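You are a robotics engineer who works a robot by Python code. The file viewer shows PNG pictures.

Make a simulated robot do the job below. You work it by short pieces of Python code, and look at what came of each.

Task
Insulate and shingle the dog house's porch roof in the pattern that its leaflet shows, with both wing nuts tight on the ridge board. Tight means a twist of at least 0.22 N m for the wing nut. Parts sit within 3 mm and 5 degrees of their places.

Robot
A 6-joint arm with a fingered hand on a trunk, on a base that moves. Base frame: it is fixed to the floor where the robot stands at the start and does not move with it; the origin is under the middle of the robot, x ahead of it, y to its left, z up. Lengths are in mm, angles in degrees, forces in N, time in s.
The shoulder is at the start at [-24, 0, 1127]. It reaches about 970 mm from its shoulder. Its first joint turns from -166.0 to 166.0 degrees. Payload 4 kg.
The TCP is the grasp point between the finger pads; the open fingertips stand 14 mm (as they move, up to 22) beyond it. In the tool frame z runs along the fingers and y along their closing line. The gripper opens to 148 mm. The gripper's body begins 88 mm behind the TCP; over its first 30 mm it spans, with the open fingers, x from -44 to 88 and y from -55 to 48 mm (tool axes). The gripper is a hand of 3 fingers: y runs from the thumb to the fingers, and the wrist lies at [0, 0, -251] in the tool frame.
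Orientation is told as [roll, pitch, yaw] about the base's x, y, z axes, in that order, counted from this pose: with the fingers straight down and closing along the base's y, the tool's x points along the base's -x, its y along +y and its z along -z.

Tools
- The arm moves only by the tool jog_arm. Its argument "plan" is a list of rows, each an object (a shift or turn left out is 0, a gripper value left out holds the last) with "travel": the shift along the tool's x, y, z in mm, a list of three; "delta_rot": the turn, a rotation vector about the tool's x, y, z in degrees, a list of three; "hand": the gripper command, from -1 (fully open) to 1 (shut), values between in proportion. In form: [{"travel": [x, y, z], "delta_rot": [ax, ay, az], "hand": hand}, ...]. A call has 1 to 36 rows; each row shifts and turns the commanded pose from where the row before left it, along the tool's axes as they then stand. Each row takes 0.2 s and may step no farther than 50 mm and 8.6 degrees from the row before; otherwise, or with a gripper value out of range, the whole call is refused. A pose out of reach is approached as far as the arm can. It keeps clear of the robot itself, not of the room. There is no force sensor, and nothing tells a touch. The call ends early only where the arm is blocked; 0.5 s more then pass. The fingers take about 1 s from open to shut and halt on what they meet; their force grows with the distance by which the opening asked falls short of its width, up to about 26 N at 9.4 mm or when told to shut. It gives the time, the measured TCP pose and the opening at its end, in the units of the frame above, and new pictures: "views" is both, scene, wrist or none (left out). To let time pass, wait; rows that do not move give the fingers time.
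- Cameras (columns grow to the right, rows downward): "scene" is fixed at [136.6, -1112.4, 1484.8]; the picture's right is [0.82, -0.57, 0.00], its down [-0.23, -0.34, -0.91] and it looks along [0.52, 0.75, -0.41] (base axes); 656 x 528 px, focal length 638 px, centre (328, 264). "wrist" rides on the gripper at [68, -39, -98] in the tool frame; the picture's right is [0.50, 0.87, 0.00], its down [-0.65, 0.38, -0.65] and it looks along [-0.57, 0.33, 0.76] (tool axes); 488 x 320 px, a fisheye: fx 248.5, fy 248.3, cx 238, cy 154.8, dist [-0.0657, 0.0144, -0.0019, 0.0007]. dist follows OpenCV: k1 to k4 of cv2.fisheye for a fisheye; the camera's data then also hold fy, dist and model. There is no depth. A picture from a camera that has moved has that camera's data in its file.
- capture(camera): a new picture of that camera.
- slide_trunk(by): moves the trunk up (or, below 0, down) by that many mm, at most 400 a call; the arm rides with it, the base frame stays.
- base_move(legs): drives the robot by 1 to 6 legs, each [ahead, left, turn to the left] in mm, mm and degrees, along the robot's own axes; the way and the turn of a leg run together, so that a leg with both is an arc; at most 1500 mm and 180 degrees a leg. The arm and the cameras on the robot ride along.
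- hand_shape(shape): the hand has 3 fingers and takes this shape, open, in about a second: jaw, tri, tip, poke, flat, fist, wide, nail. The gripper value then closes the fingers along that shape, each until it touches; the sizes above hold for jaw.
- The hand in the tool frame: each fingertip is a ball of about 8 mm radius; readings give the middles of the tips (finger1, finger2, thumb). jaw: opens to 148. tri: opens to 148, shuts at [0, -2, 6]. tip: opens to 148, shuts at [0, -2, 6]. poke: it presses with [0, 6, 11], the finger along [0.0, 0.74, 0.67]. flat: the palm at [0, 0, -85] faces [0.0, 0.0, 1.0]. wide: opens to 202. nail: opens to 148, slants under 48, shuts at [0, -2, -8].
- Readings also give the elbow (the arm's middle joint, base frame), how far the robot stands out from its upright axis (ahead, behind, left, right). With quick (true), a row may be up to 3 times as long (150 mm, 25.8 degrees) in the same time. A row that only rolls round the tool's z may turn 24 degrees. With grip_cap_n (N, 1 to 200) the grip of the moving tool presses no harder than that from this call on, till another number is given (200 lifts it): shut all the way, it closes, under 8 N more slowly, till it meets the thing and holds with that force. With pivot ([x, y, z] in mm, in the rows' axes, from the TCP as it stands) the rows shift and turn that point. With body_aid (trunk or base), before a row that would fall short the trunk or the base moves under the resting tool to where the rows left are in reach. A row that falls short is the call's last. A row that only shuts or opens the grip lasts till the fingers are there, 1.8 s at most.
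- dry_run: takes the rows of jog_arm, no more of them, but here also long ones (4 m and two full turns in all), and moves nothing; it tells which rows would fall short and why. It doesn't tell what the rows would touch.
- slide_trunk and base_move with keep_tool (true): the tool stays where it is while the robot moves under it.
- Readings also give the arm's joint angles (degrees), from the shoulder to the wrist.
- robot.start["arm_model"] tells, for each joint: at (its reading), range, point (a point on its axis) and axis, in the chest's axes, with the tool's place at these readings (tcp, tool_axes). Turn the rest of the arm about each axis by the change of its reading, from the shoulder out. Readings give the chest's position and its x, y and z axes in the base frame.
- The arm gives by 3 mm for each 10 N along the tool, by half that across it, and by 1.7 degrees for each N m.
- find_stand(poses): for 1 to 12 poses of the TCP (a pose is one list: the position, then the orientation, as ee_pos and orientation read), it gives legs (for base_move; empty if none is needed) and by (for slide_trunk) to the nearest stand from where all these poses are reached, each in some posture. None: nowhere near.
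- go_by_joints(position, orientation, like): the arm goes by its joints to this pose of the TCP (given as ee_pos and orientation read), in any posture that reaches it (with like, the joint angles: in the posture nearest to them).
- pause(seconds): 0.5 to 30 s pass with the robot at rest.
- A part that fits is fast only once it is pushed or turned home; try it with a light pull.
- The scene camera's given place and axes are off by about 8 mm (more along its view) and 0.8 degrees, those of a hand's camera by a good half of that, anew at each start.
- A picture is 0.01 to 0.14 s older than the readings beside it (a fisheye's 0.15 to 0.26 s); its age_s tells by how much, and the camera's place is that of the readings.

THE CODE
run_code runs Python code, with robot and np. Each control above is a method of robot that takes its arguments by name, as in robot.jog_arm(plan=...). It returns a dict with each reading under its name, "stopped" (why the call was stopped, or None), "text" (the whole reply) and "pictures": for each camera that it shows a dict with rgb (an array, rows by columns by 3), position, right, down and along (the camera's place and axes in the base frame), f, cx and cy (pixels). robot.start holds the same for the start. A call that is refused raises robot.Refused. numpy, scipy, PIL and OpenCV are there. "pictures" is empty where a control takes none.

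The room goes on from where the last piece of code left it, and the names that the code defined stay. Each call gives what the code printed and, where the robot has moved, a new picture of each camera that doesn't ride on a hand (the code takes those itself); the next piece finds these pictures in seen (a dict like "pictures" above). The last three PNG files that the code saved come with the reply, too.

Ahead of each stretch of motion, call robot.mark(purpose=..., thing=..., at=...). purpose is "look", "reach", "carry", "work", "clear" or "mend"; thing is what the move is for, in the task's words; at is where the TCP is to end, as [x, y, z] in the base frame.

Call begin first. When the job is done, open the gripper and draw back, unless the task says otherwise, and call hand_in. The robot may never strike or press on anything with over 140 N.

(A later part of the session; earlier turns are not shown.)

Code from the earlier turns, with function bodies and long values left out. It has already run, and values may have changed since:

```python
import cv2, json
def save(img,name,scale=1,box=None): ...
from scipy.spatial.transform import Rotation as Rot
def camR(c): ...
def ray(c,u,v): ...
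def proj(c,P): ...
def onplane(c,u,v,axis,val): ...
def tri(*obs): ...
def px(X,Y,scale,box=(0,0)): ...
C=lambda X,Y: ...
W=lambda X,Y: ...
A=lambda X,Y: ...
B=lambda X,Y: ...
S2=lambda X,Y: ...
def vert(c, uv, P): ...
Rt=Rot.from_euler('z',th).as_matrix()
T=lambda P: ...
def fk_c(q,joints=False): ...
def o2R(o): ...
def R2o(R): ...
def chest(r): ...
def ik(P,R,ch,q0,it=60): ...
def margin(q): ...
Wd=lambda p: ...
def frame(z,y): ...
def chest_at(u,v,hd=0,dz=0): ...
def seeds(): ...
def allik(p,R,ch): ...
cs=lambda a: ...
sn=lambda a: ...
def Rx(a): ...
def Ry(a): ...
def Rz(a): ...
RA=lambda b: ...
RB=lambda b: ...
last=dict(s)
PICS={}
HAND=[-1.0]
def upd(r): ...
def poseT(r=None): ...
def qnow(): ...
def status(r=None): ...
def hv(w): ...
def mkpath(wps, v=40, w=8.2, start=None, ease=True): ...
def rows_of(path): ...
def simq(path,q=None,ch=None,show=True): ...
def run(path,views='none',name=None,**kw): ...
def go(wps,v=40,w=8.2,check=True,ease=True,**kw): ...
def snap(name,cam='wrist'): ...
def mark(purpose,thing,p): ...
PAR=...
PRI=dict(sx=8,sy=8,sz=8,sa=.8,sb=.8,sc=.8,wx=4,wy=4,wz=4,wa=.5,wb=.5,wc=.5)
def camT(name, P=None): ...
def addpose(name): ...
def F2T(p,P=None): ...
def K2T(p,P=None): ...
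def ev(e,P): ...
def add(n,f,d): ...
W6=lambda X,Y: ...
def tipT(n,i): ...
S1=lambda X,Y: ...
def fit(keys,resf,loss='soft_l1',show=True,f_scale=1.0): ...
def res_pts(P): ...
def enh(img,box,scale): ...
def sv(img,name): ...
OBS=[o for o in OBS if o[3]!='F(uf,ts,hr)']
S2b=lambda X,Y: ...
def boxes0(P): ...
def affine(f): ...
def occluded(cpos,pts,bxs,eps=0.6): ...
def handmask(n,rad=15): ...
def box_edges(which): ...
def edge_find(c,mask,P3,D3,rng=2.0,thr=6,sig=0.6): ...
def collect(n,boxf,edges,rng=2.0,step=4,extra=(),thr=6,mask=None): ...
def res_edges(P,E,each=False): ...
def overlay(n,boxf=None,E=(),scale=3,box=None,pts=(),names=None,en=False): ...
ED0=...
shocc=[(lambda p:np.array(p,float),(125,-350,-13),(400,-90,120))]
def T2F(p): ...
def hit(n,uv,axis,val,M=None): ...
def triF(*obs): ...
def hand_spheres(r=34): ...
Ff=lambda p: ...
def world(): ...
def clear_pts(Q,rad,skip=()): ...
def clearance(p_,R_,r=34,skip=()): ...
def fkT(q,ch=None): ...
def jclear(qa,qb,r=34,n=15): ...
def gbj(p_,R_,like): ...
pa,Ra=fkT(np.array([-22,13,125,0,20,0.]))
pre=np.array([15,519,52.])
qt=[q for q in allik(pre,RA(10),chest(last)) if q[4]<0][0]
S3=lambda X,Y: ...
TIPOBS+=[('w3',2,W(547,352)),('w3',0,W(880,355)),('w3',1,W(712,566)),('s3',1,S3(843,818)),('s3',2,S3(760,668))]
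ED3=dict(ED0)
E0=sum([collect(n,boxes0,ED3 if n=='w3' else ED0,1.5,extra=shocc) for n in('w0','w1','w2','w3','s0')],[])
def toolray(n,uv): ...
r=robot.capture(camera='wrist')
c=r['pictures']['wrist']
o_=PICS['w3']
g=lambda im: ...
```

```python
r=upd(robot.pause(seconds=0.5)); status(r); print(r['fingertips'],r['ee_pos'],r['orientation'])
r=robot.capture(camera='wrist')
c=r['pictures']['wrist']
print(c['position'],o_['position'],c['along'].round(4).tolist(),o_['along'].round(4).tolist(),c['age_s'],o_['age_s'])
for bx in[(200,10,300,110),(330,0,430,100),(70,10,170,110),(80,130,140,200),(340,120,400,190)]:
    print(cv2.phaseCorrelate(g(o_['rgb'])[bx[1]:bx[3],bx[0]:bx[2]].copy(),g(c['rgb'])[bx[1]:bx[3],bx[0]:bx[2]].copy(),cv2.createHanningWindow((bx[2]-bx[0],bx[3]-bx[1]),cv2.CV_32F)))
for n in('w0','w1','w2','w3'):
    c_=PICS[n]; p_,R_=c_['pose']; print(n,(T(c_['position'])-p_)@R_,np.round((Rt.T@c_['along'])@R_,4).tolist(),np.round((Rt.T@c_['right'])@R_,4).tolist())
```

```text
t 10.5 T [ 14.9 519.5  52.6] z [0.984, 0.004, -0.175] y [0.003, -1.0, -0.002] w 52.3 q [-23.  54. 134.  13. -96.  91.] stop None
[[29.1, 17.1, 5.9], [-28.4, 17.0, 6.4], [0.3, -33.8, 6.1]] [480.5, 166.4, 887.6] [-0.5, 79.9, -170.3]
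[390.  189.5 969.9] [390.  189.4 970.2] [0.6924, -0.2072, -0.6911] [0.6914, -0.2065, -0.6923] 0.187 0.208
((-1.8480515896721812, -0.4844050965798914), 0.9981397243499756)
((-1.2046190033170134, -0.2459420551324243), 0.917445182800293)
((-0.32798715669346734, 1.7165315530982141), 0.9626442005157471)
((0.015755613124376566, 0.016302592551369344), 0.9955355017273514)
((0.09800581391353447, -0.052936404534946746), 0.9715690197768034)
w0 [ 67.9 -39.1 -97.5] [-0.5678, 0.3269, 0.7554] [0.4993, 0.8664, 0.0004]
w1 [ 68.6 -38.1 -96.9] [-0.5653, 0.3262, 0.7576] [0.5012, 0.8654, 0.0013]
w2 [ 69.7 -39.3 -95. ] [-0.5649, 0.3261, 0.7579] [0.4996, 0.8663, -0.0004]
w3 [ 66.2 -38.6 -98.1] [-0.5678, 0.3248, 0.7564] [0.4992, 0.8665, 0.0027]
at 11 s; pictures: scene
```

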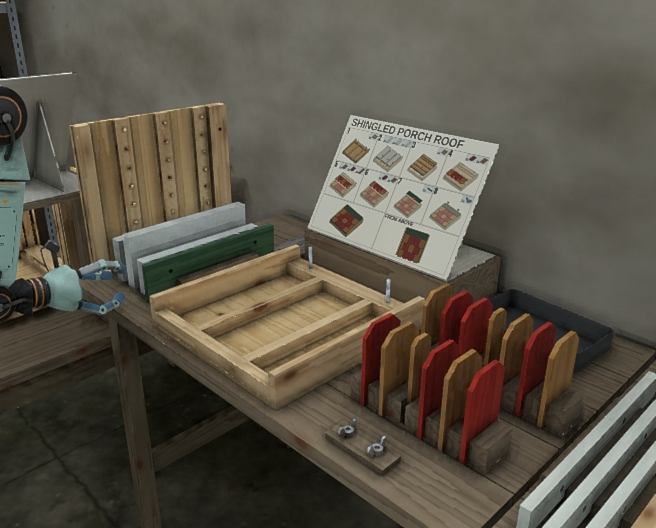

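```python
SETTLED=[last['time_s']]
def settle():
    if last['time_s']!=SETTLED[0]:
        upd(robot.pause(seconds=0.5)); SETTLED[0]=last['time_s']
def snap(name,cam='wrist',n=3):
    settle(); cs_=[robot.capture(camera=cam)['pictures'][cam] for _ in range(n)]
    c=dict(cs_[-1]); c['rgb']=np.mean([x['rgb'].astype(float) for x in cs_],0).round().astype(np.uint8)
    c['pose']=poseT(); c['tips']=np.array(last['fingertips']); c['cam']=cam; PICS[name]=c; return c
old=PICS['w3']['rgb']
snap('w3'); snap('s3','scene')
OBS=[o for o in OBS if o[0]!='w3']; TIPOBS=[o for o in TIPOBS if o[0]!='s3']
for n in('w1','w2'):
    for x in 'xyz': PRI[n+'_'+x]=1.5
    for x in 'abc': PRI[n+'_'+x]=.3
for n in('w0','w3'):
    for x in 'xyz': PRI[n+'_'+x]=.6
def camtool(P=None):
    P=P or PAR; c=dict(PICS['w0']); R=np.array([[0.5,0.866,0],[-0.6547,0.378,-0.6547],[-0.567,0.3273,0.756]]).T; pos=np.array([68.,-39.2,-97.7])
    pos=pos+R@np.array([P['wx'],P['wy'],P['wz']]); R=R@Rot.from_rotvec(np.radians([P['wa'],P['wb'],P['wc']])).as_matrix()
    c.update(position=pos,right=R[:,0],down=R[:,1],along=R[:,2]); return c
def res_pts(P):
    cams={n:camT(n,P) for n in {o[0] for o in OBS}|{o[0] for o in TIPOBS}}; ct=camtool(P)
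    r=[(proj(cams[n],ev(e,P))[0]-uv)/0.5 for n,e,uv,_ in OBS]+[((proj(cams[n],tipT(n,i))[0]-uv)/0.6 if n[0]=='s' else (proj(ct,PICS[n]['tips'][i])[0]-uv)/1.0) for n,i,uv in TIPOBS]
    return np.concatenate(r)
for x in 'xyzabc': PAR['w3_'+x]=0.
for rng in(2.5,1.5,1.25):
    E0=sum([collect(n,boxes0,ED3 if n=='w3' else ED0,rng if n=='w3' else 1.25,extra=shocc) for n in('w0','w1','w2','w3','s0')],[])
    fit(list(PAR),lambda P:np.r_[res_pts(P)*0.6,res_edges(P,E0)],show=rng==1.25)
print([(e[0],e[2],e[6],round(float(d.mean()),2)) for e,d in zip(E0,res_edges(PAR,E0,True)) if abs(d.mean())>0.35])
print((res_pts(PAR).reshape(-1,2))[-len(TIPOBS):].T)
print({k:round(v,2) for k,v in PAR.items() if '_' in k})
sv(overlay('w3',boxes0),'a.png'); sv(overlay('s3',boxes0,scale=8,box=(40,220,190,330),pts=[tipT('s3',i) for i in range(3)]),'b.png')
```

```text
ox=24.72±0.96 oy=-2.65±0.75 oz=-8.72±0.84 yaw=-0.94±0.10 L=402.50±0.81 Wo=398.14±0.66 ts=15.02±0.15 hs=60.30±0.31 hr=28.43±0.31 hf=-1.47±2.18 uf=25.12±0.15 ub=356.14±0.72 r2a=101.86±0.26 r2b=124.01±0.28 r1a=254.33±0.47 r1b=276.16±0.49 su=380.12±1.55 sv1=79.38±1.17 sv2=320.63±1.35 sh=81.71±1.26 iu=49.82±0.28 iL=328.56±0.72 it=28.72±0.09 i1v=511.71±0.82 i1h=81.79±0.25 i2v=564.94±0.92 i2h=127.20±0.34 i3v=618.12±1.03 i3h=101.88±0.33 gu=32.65±0.28 gL=362.65±0.80 gv=473.52±0.77 gt=13.86±0.11 gh=91.47±0.31 ryaw=0.80±0.04 sx=4.43±2.14 sy=-3.46±1.08 sz=-5.89±2.18 sa=-0.39±0.04 sb=0.95±0.10 sc=-0.04±0.05 wx=0.10±0.52 wy=-4.25±0.51 wz=-8.14±0.89 wa=-0.40±0.09 wb=0.06±0.10 wc=-0.08±0.11
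[('w0', 'sideR', 'h00', -0.46), ('w0', 'sideL', 'h01', 0.37), ('w0', 'raf1', 'u11', -0.73), ('w0', 'ins2', 'u11', 0.44), ('w1', 'sideR', 'u01', 0.38), ('w1', 'ins1', 'h01', -0.56), ('w2', 'raf1', 'u01', 0.48), ('w3', 'sideR', 'u11', -0.75), ('w3', 'sideL', 'h11', 1.01), ('w3', 'ins1', 'u11', -0.6), ('s0', 'sideL', 'h01', 0.39), ('s0', 'ridge', 'u11', 0.61), ('s0', 'ridge', 'h00', -0.55)]
[[ 1.1 -1.5 -2.6  1.  -2.7 -0.9 -0.9 -0.4  1.6 -0.   0.5  1.3]
 [ 0.3  0.1 -0.6 -0.1 -0.7 -0.9  0.5  0.  -2.   3.   3.2 -3.7]]
{'w0_x': -0.02, 'w0_y': 0.37, 'w0_z': -0.39, 'w0_a': 0.02, 'w0_b': -0.06, 'w0_c': 0.06, 'w1_x': -0.79, 'w1_y': -1.6, 'w1_z': 0.66, 'w1_a': 0.07, 'w1_b': 0.04, 'w1_c': -0.1, 'w2_x': -0.7, 'w2_y': -4.12, 'w2_z': 1.19, 'w2_a': 0.09, 'w2_b': 0.05, 'w2_c': 0.34, 'w3_x': -0.0, 'w3_y': 0.46, 'w3_z': 0.29, 'w3_a': 0.11, 'w3_b': 0.01, 'w3_c': 0.01}
at 11 s; pictures: a.png, b.png
```

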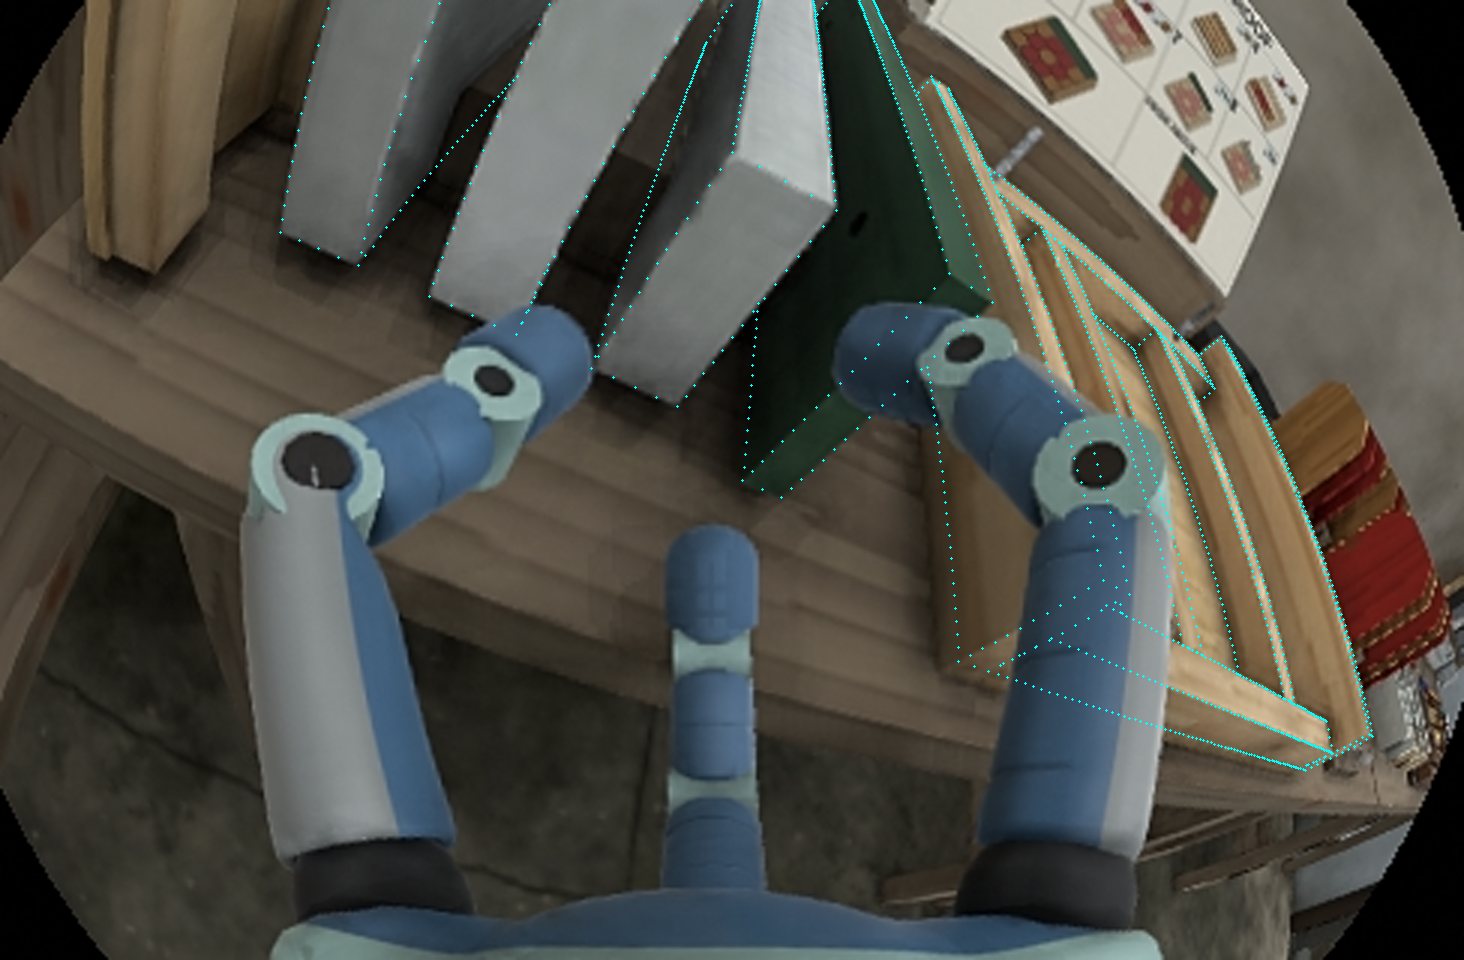

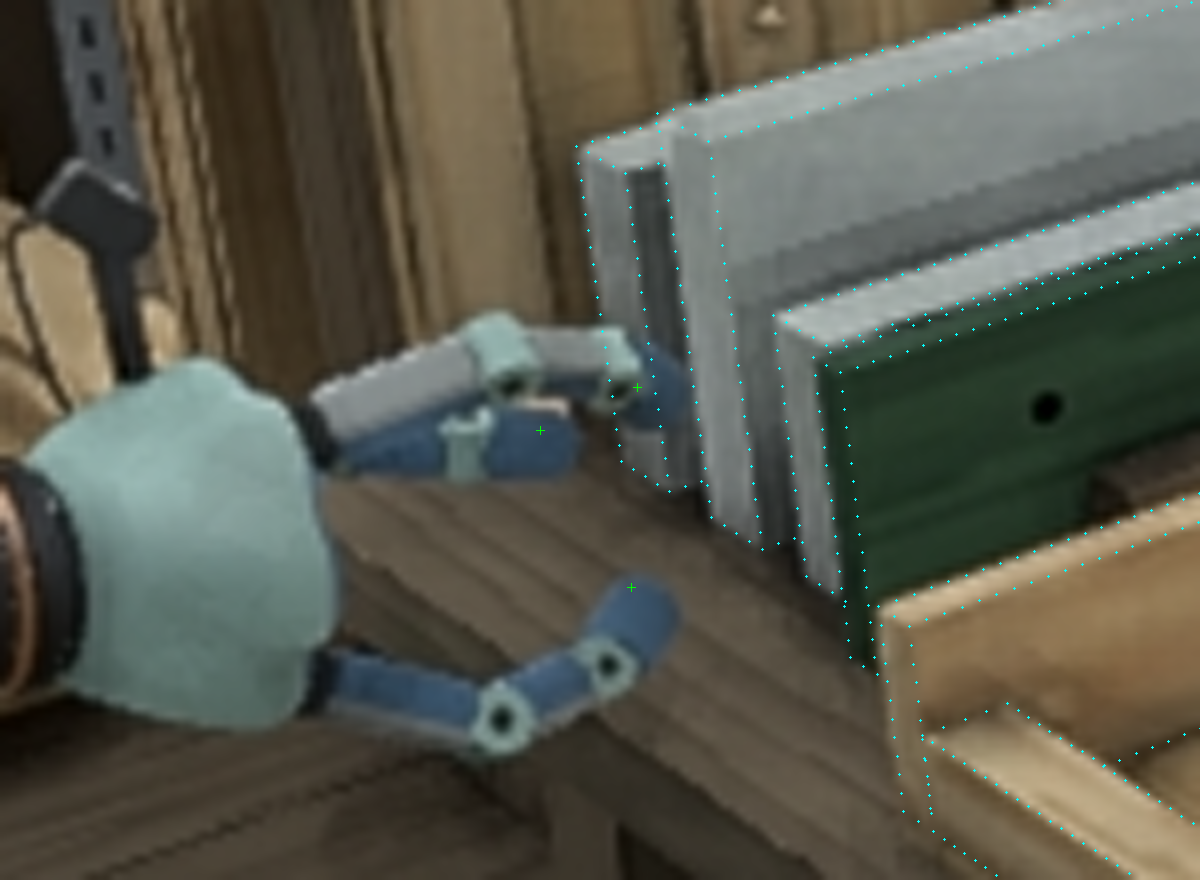

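```python
mark('reach','insulation board',K2T([PAR['iu']+3,PAR['i1v']+PAR['it']/2-7.8,50]))
Rg=Rz(-3)@RA(7)
pg=K2T([PAR['iu']+3,PAR['i1v']+PAR['it']/2-7.6,50.5]); print(pg)
go([(pg-[17,-0.5,0],Rg,hv(50))],v=25)
c=snap('w4'); snap('s4','scene'); status(); addpose('w4')
sv(overlay('w4',boxes0,pts=[tipT('w4',i) for i in range(3)]),'a.png'); sv(overlay('s4',boxes0,scale=8,box=(40,220,190,330),pts=[tipT('s4',i) for i in range(3)]),'b.png')
print([T2F(tipT('w4',i)) for i in range(3)])
```

```text
[ 87.  512.5  41.8]
rows 4 err 0.1 margin 12 max dq [0. 1. 4. 1. 1. 0.] end [-22.  57. 124.  15. -92.  89.]
t 11.8 T [ 69.1 512.2  42.6] z [0.992, -0.049, -0.117] y [-0.049, -0.999, 0.0] w 51.5 q [-22.  58. 124.  15. -92.  90.] stop None
t 12.3 T [ 69.1 512.   42.7] z [0.992, -0.05, -0.117] y [-0.051, -0.999, 0.0] w 49.5 q [-22.  58. 124.  15. -92.  90.] stop None
[array([ 45.3, 499.1,  79.8]), array([ 38.4, 498.3,  22.5]), array([ 42.7, 548.8,  50.4])]
at 12 s; pictures: scene, a.png, b.png
```

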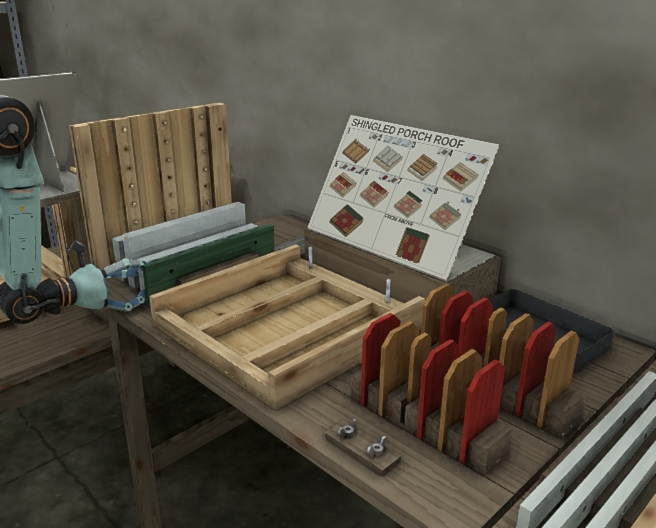

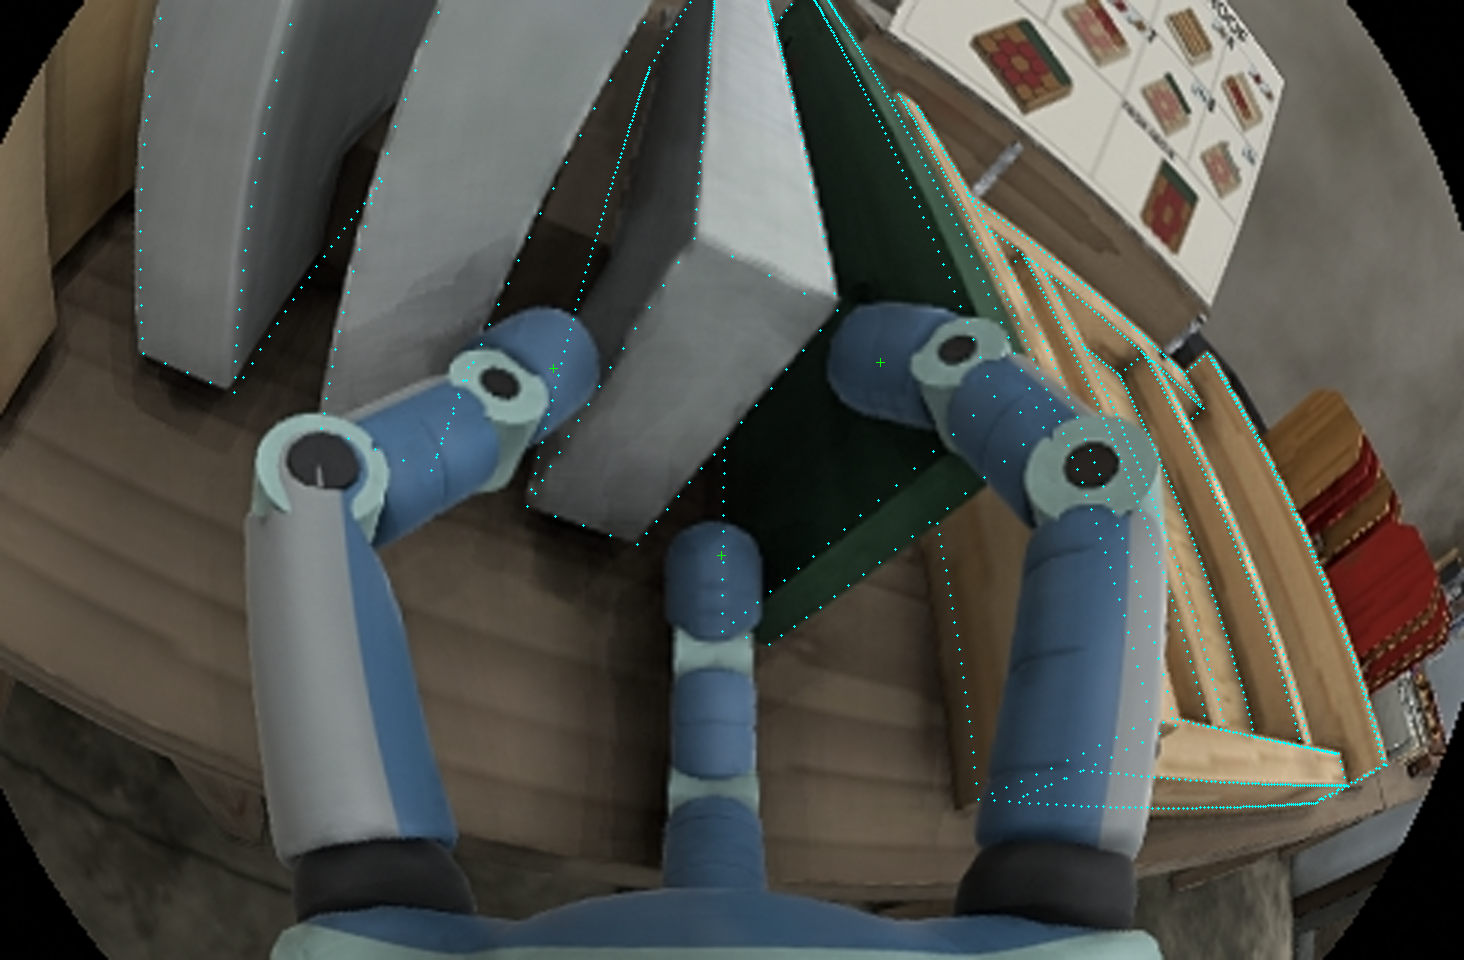

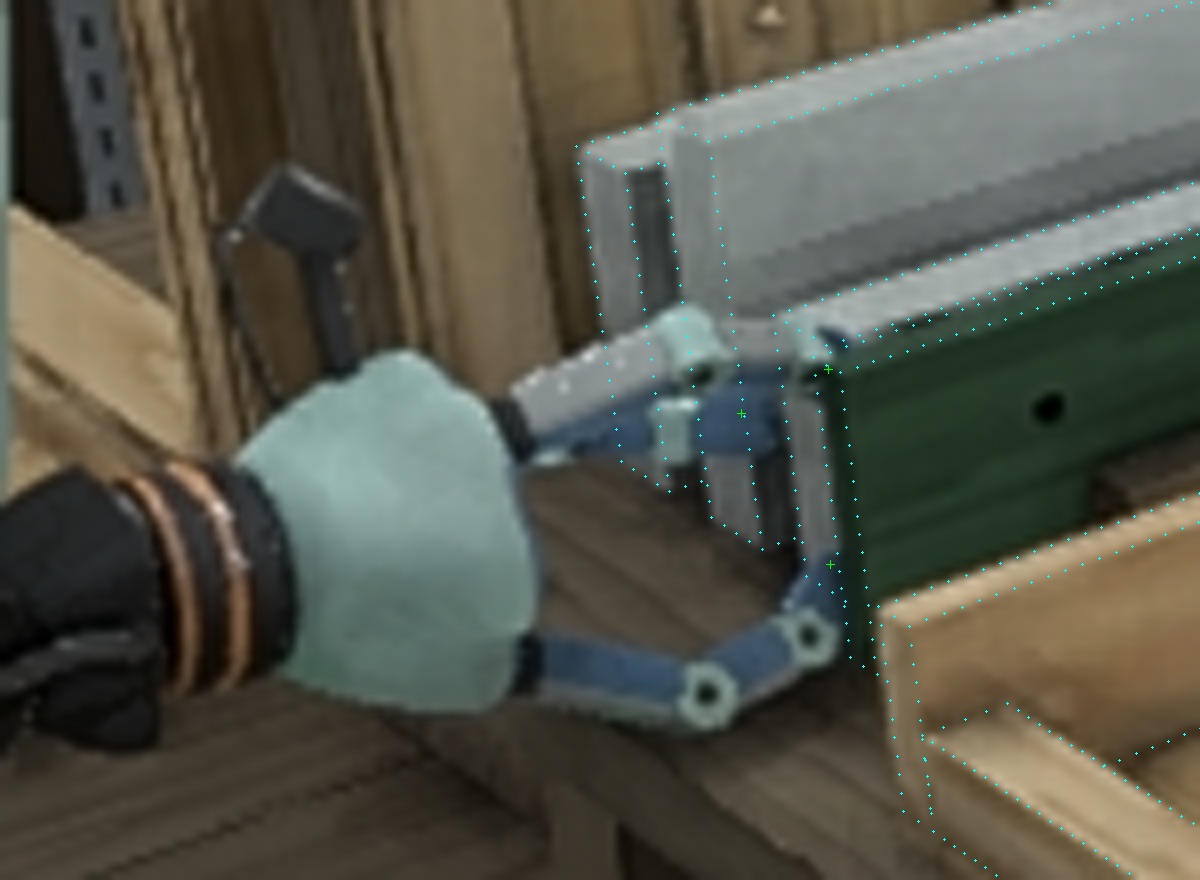

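```python
def grip(h,n=1,**kw):
    r=upd(robot.jog_arm(plan=[dict(hand=h)]*n,**kw)); HAND[0]=h; status(r); print(r['fingertips']); return r
go([(pg+[0.5,0,0],Rg)],v=9)
grip(1.0)
snap('w5'); G1=poseT()
mark('carry','insulation board',F2T([-20,58,60]))
go([(pg+[0.5,0,20],Rg)],v=8)
c=snap('w6'); snap('s6','scene'); status(); print(last['fingertips'])
sv(np.vstack([overlay('w5',boxes0,scale=2),overlay('w6',boxes0,scale=2)]),'a.png'); sv(overlay('s6',boxes0,scale=6,box=(60,170,300,330)),'b.png')
```

```text
rows 4 err 0.1 margin 23 max dq [0. 0. 1. 0. 1. 0.] end [-22.  57. 121.  15. -89.  89.]
t 13.5 T [ 87.7 513.4  41.2] z [0.991, -0.054, -0.125] y [-0.054, -0.999, 0.001] w 49.4 q [-22.  57. 121.  15. -89.  89.] stop None
t 14.4 T [ 87.9 512.7  42.2] z [0.991, -0.054, -0.125] y [-0.054, -0.999, 0.0] w 36.5 q [-22.  57. 121.  15. -89.  89.] stop None
[[20.9, 13.5, 6.1], [-21.2, 12.6, 6.0], [-0.1, -29.2, 5.9]]
rows 4 err 0.1 margin 24 max dq [0. 1. 1. 0. 0. 0.] end [-22.  54. 123.  15. -88.  88.]
t 16.2 T [ 88.9 513.1  60.4] z [0.991, -0.056, -0.125] y [-0.056, -0.998, 0.005] w 33.4 q [-22.  54. 123.  16. -88.  88.] stop None
t 16.7 T [ 88.8 512.9  60.4] z [0.99, -0.059, -0.127] y [-0.059, -0.998, 0.005] w 33.4 q [-22.  54. 123.  16. -88.  88.] stop None
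[[6.0, 10.4, 1.4], [-5.7, 9.5, 0.8], [-0.3, -29.2, 5.5]]
at 17 s; pictures: scene, a.png, b.png
```

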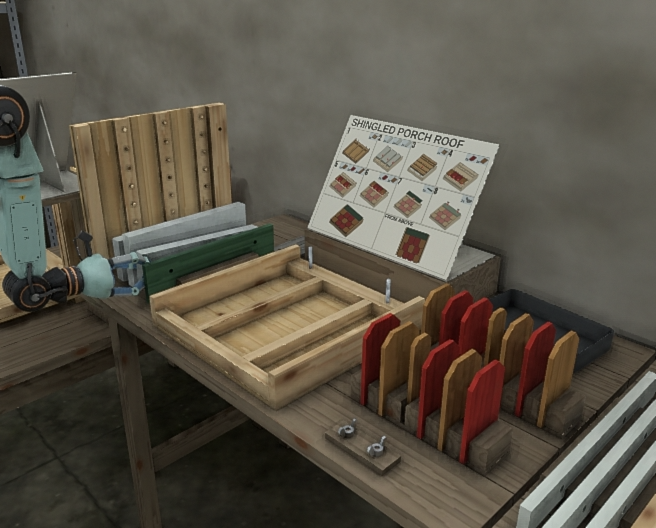

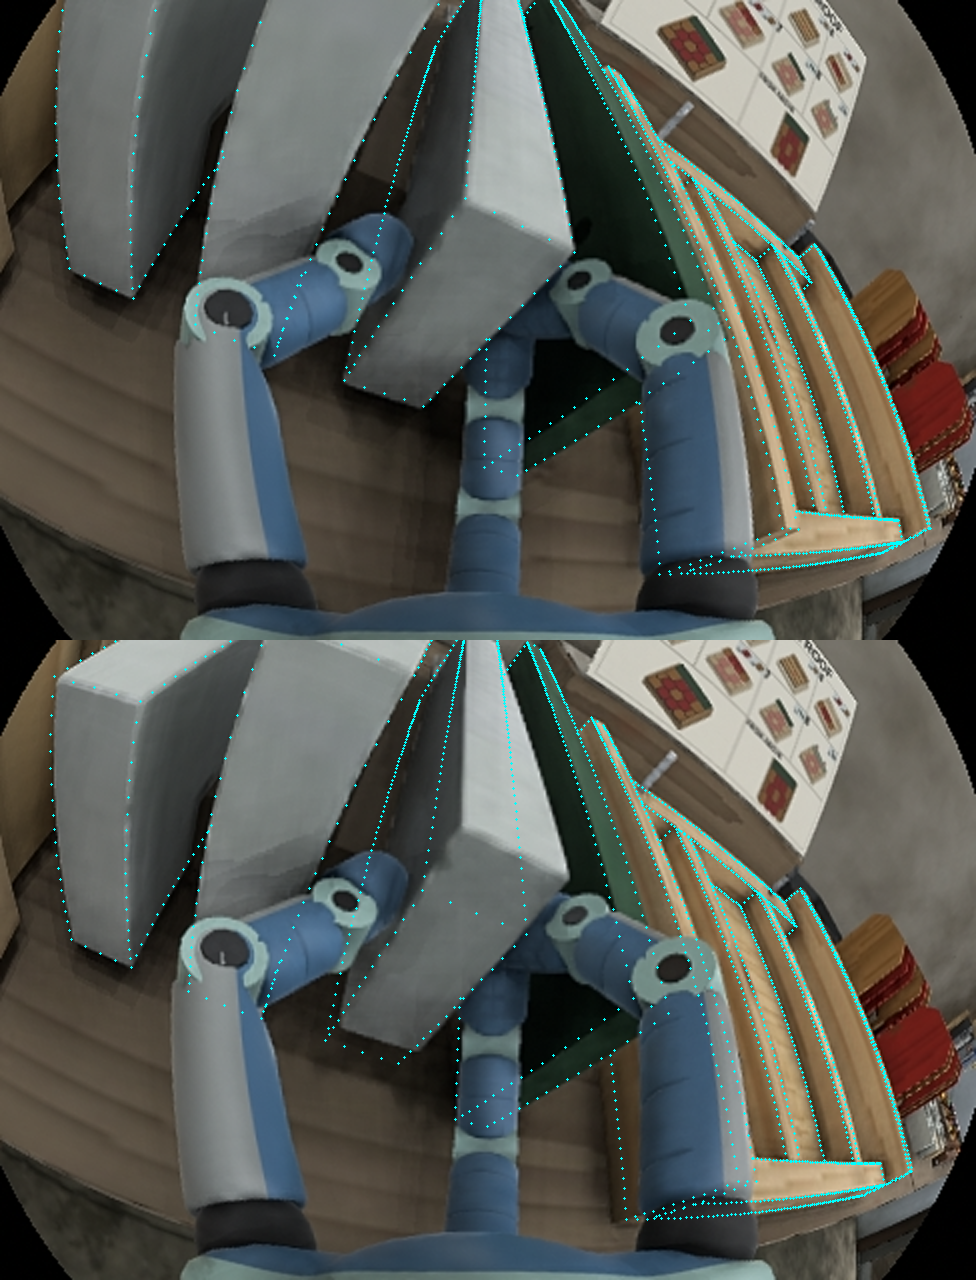

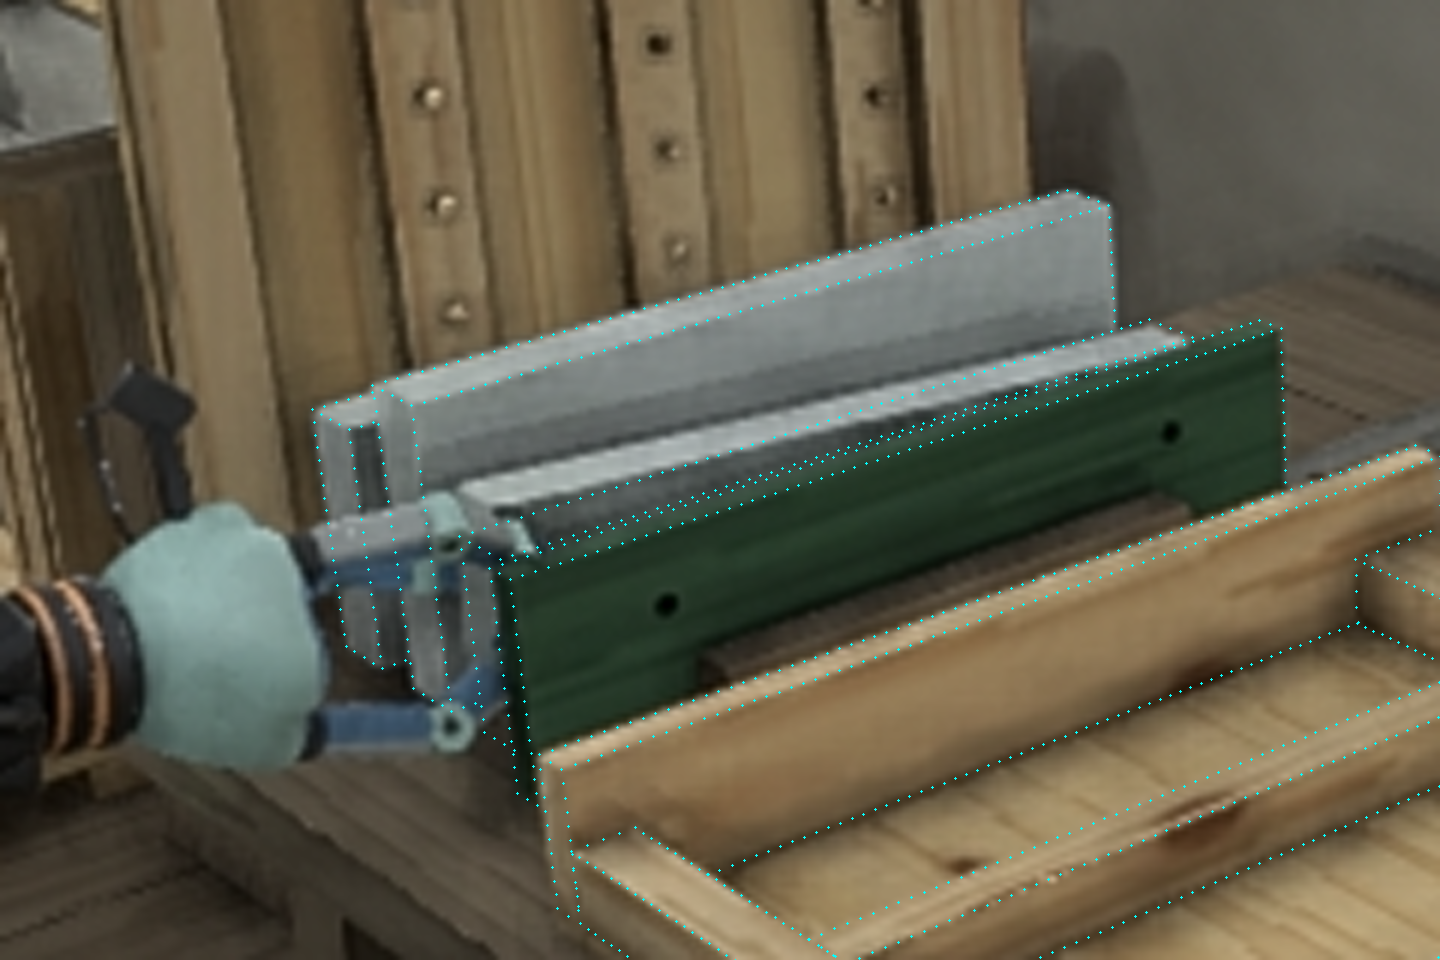

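```python
mark('mend','insulation board',pg)
go([(pg+[0.5,0,0],Rg)],v=8)
grip(hv(50))
go([(pg+[1.5,0,-1],Rz(-1.5)@RA(7))],v=8)
grip(hv(32))
snap('w5'); status(); print(last['fingertips'])
sv(overlay('w5',boxes0,scale=2),'a.png')
```

```text
rows 4 err 0.1 margin 24 max dq [0. 1. 1. 0. 1. 0.] end [-22.  57. 121.  15. -89.  89.]
t 18.0 T [ 86.3 510.5  41.7] z [0.991, -0.057, -0.12] y [-0.058, -0.998, -0.003] w 33.4 q [-22.  58. 121.  15. -89.  89.] stop None
t 19.3 T [ 85.9 512.   41.3] z [0.991, -0.06, -0.118] y [-0.061, -0.998, -0.004] w 59.5 q [-22.  58. 121.  15. -89.  89.] stop None
[[39.0, 19.1, 6.2], [-33.6, 15.8, 6.1], [-0.2, -34.2, 6.2]]
rows 1 err 0.0 margin 26 max dq [1. 0. 0. 3. 0. 0.] end [-21.  58. 121.  12. -89.  89.]
t 20.4 T [ 87.4 514.   41.3] z [0.992, -0.024, -0.12] y [-0.025, -1.0, -0.001] w 51.8 q [-21.  58. 121.  12. -89.  89.] stop None
t 21.4 T [ 89.3 512.7  41.6] z [0.993, -0.021, -0.117] y [-0.021, -1.0, 0.004] w 35.5 q [-21.  58. 121.  12. -89.  88.] stop None
[[9.5, 11.7, 0.6], [-11.1, 12.5, 1.0], [0.0, -26.8, 6.4]]
t 22.0 T [ 89.1 512.3  41.6] z [0.993, -0.021, -0.117] y [-0.021, -1.0, 0.003] w 34.4 q [-21.  58. 121.  12. -89.  88.] stop None
[[9.9, 12.0, 1.3], [-9.6, 12.7, 1.9], [0.2, -28.1, 6.1]]
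at 22 s; pictures: scene, a.png
```

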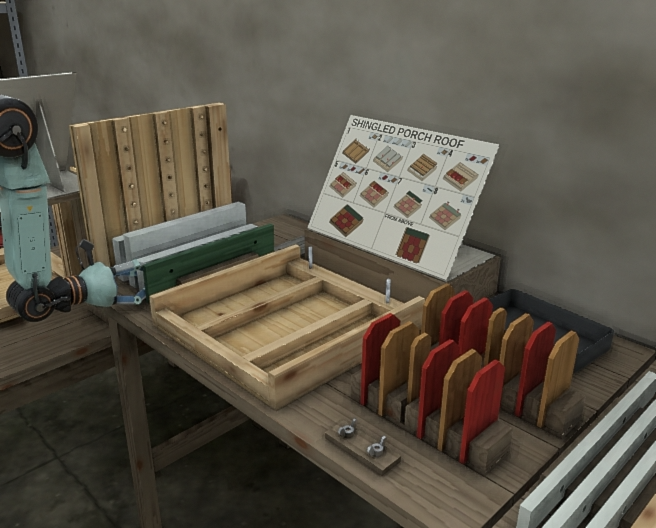

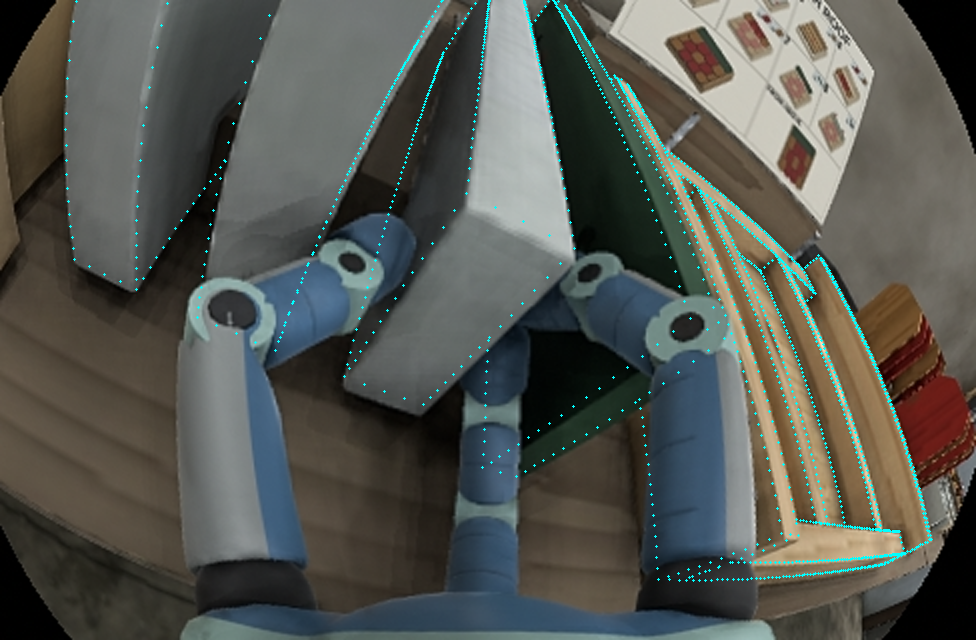

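```python
mark('carry','insulation board',F2T([-20,58,60]))
p_,R_=poseT()
go([(p_+[0,0,16],R_)],v=8)
c=snap('w6'); snap('s6','scene'); status(); print(last['fingertips'])
sv(np.vstack([overlay('w5',boxes0,scale=2),overlay('w6',boxes0,scale=2)]),'a.png'); sv(overlay('s6',boxes0,scale=6,box=(60,170,300,330)),'b.png')
```

```text
rows 2 err 0.1 margin 24 max dq [0. 1. 1. 0. 1. 0.] end [-21.  55. 123.  12. -88.  88.]
t 22.9 T [ 89.2 513.3  55.6] z [0.993, -0.023, -0.12] y [-0.023, -1.0, 0.002] w 35.3 q [-21.  55. 122.  12. -88.  88.] stop None
t 23.4 T [ 89.1 513.3  55.6] z [0.993, -0.023, -0.12] y [-0.023, -1.0, 0.003] w 35.2 q [-21.  55. 122.  12. -88.  88.] stop None
[[10.9, 13.2, 1.8], [-10.9, 13.0, 2.2], [0.3, -28.7, 6.0]]
at 23 s; pictures: scene, a.png, b.png
```

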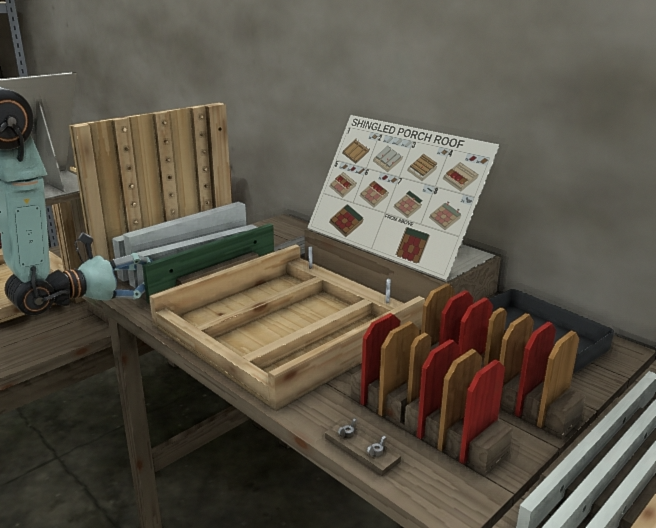

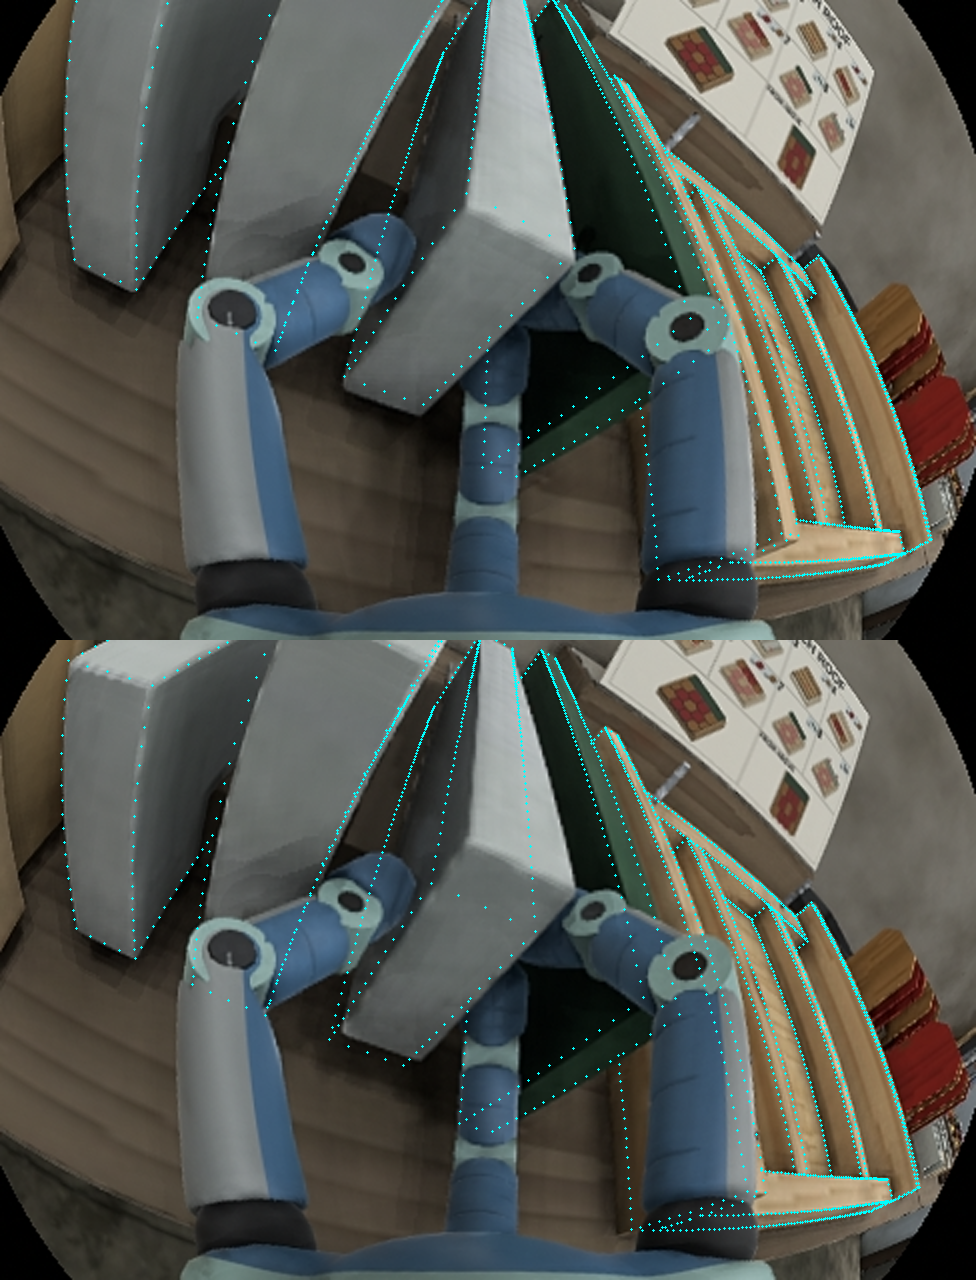

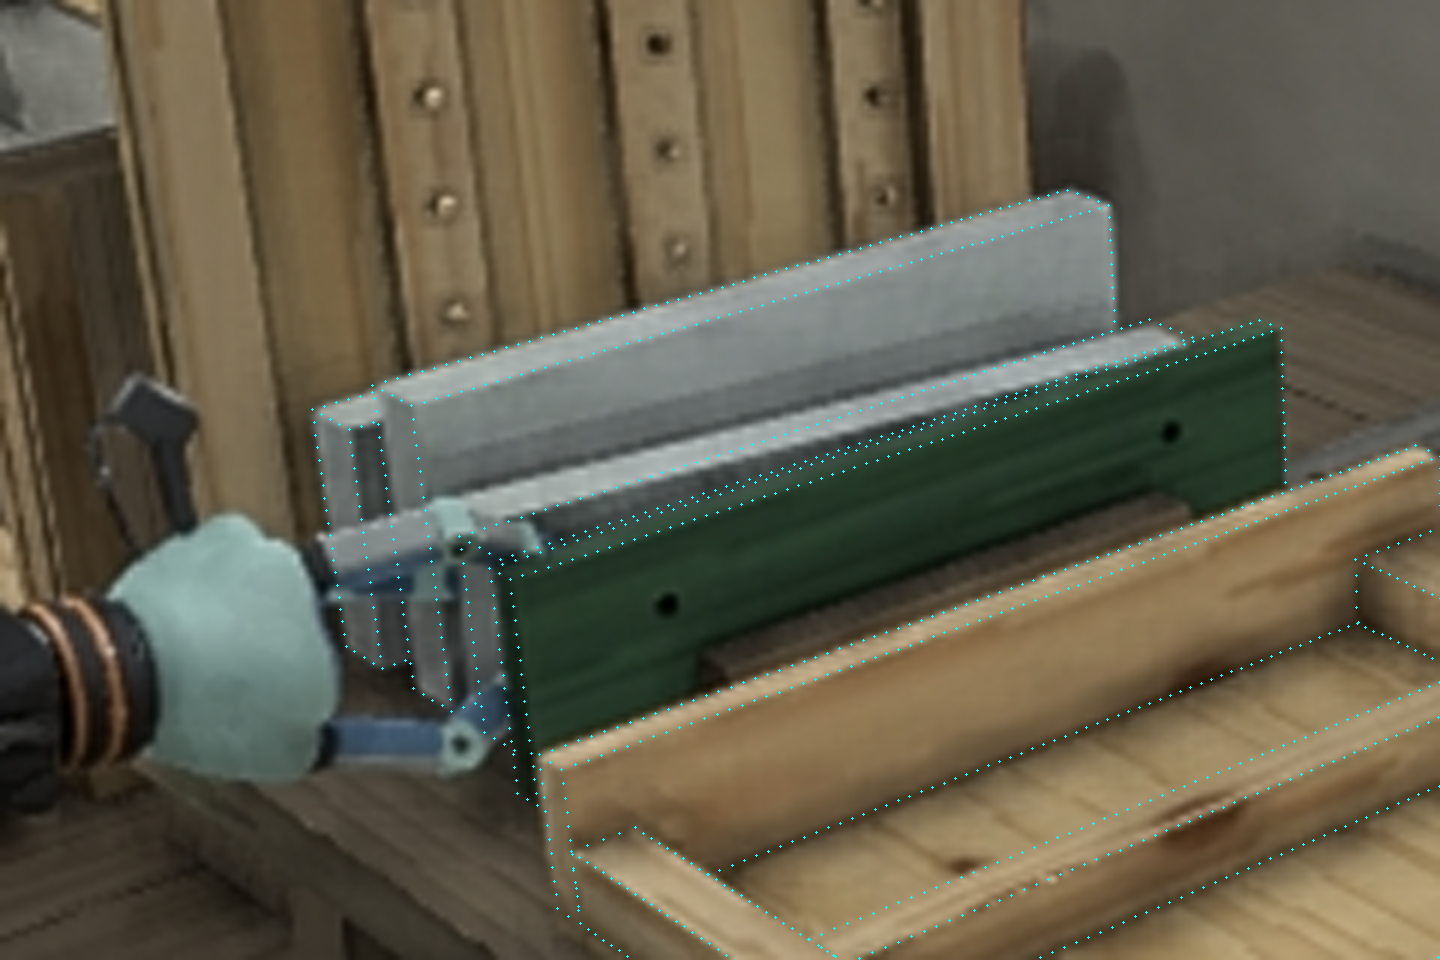

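```python
p_,R_=poseT()
go([(p_+[3,0,55],Rz(-1.2)@RA(3))],v=14)
c=snap('w7'); snap('s7','scene'); status(); print(last['fingertips'])
sv(np.vstack([overlay('w6',scale=2),overlay('w7',scale=2)]),'a.png'); sv(overlay('s7',scale=6,box=(60,150,300,330)),'b.png')
```

```text
rows 5 err 0.2 margin 21 max dq [0. 2. 1. 0. 0. 0.] end [-21.  49. 126.  12. -89.  88.]
t 24.9 T [ 92.  511.8 112.2] z [0.998, -0.024, -0.054] y [-0.024, -1.0, -0.001] w 35.6 q [-21.  49. 126.  12. -89.  88.] stop None
t 25.4 T [ 92.  511.9 112.2] z [0.998, -0.023, -0.052] y [-0.023, -1.0, -0.001] w 35.2 q [-21.  49. 126.  12. -89.  88.] stop None
[[11.4, 13.1, 2.4], [-10.8, 12.7, 0.4], [-0.4, -27.4, 5.7]]
at 25 s; pictures: scene, a.png, b.png
```

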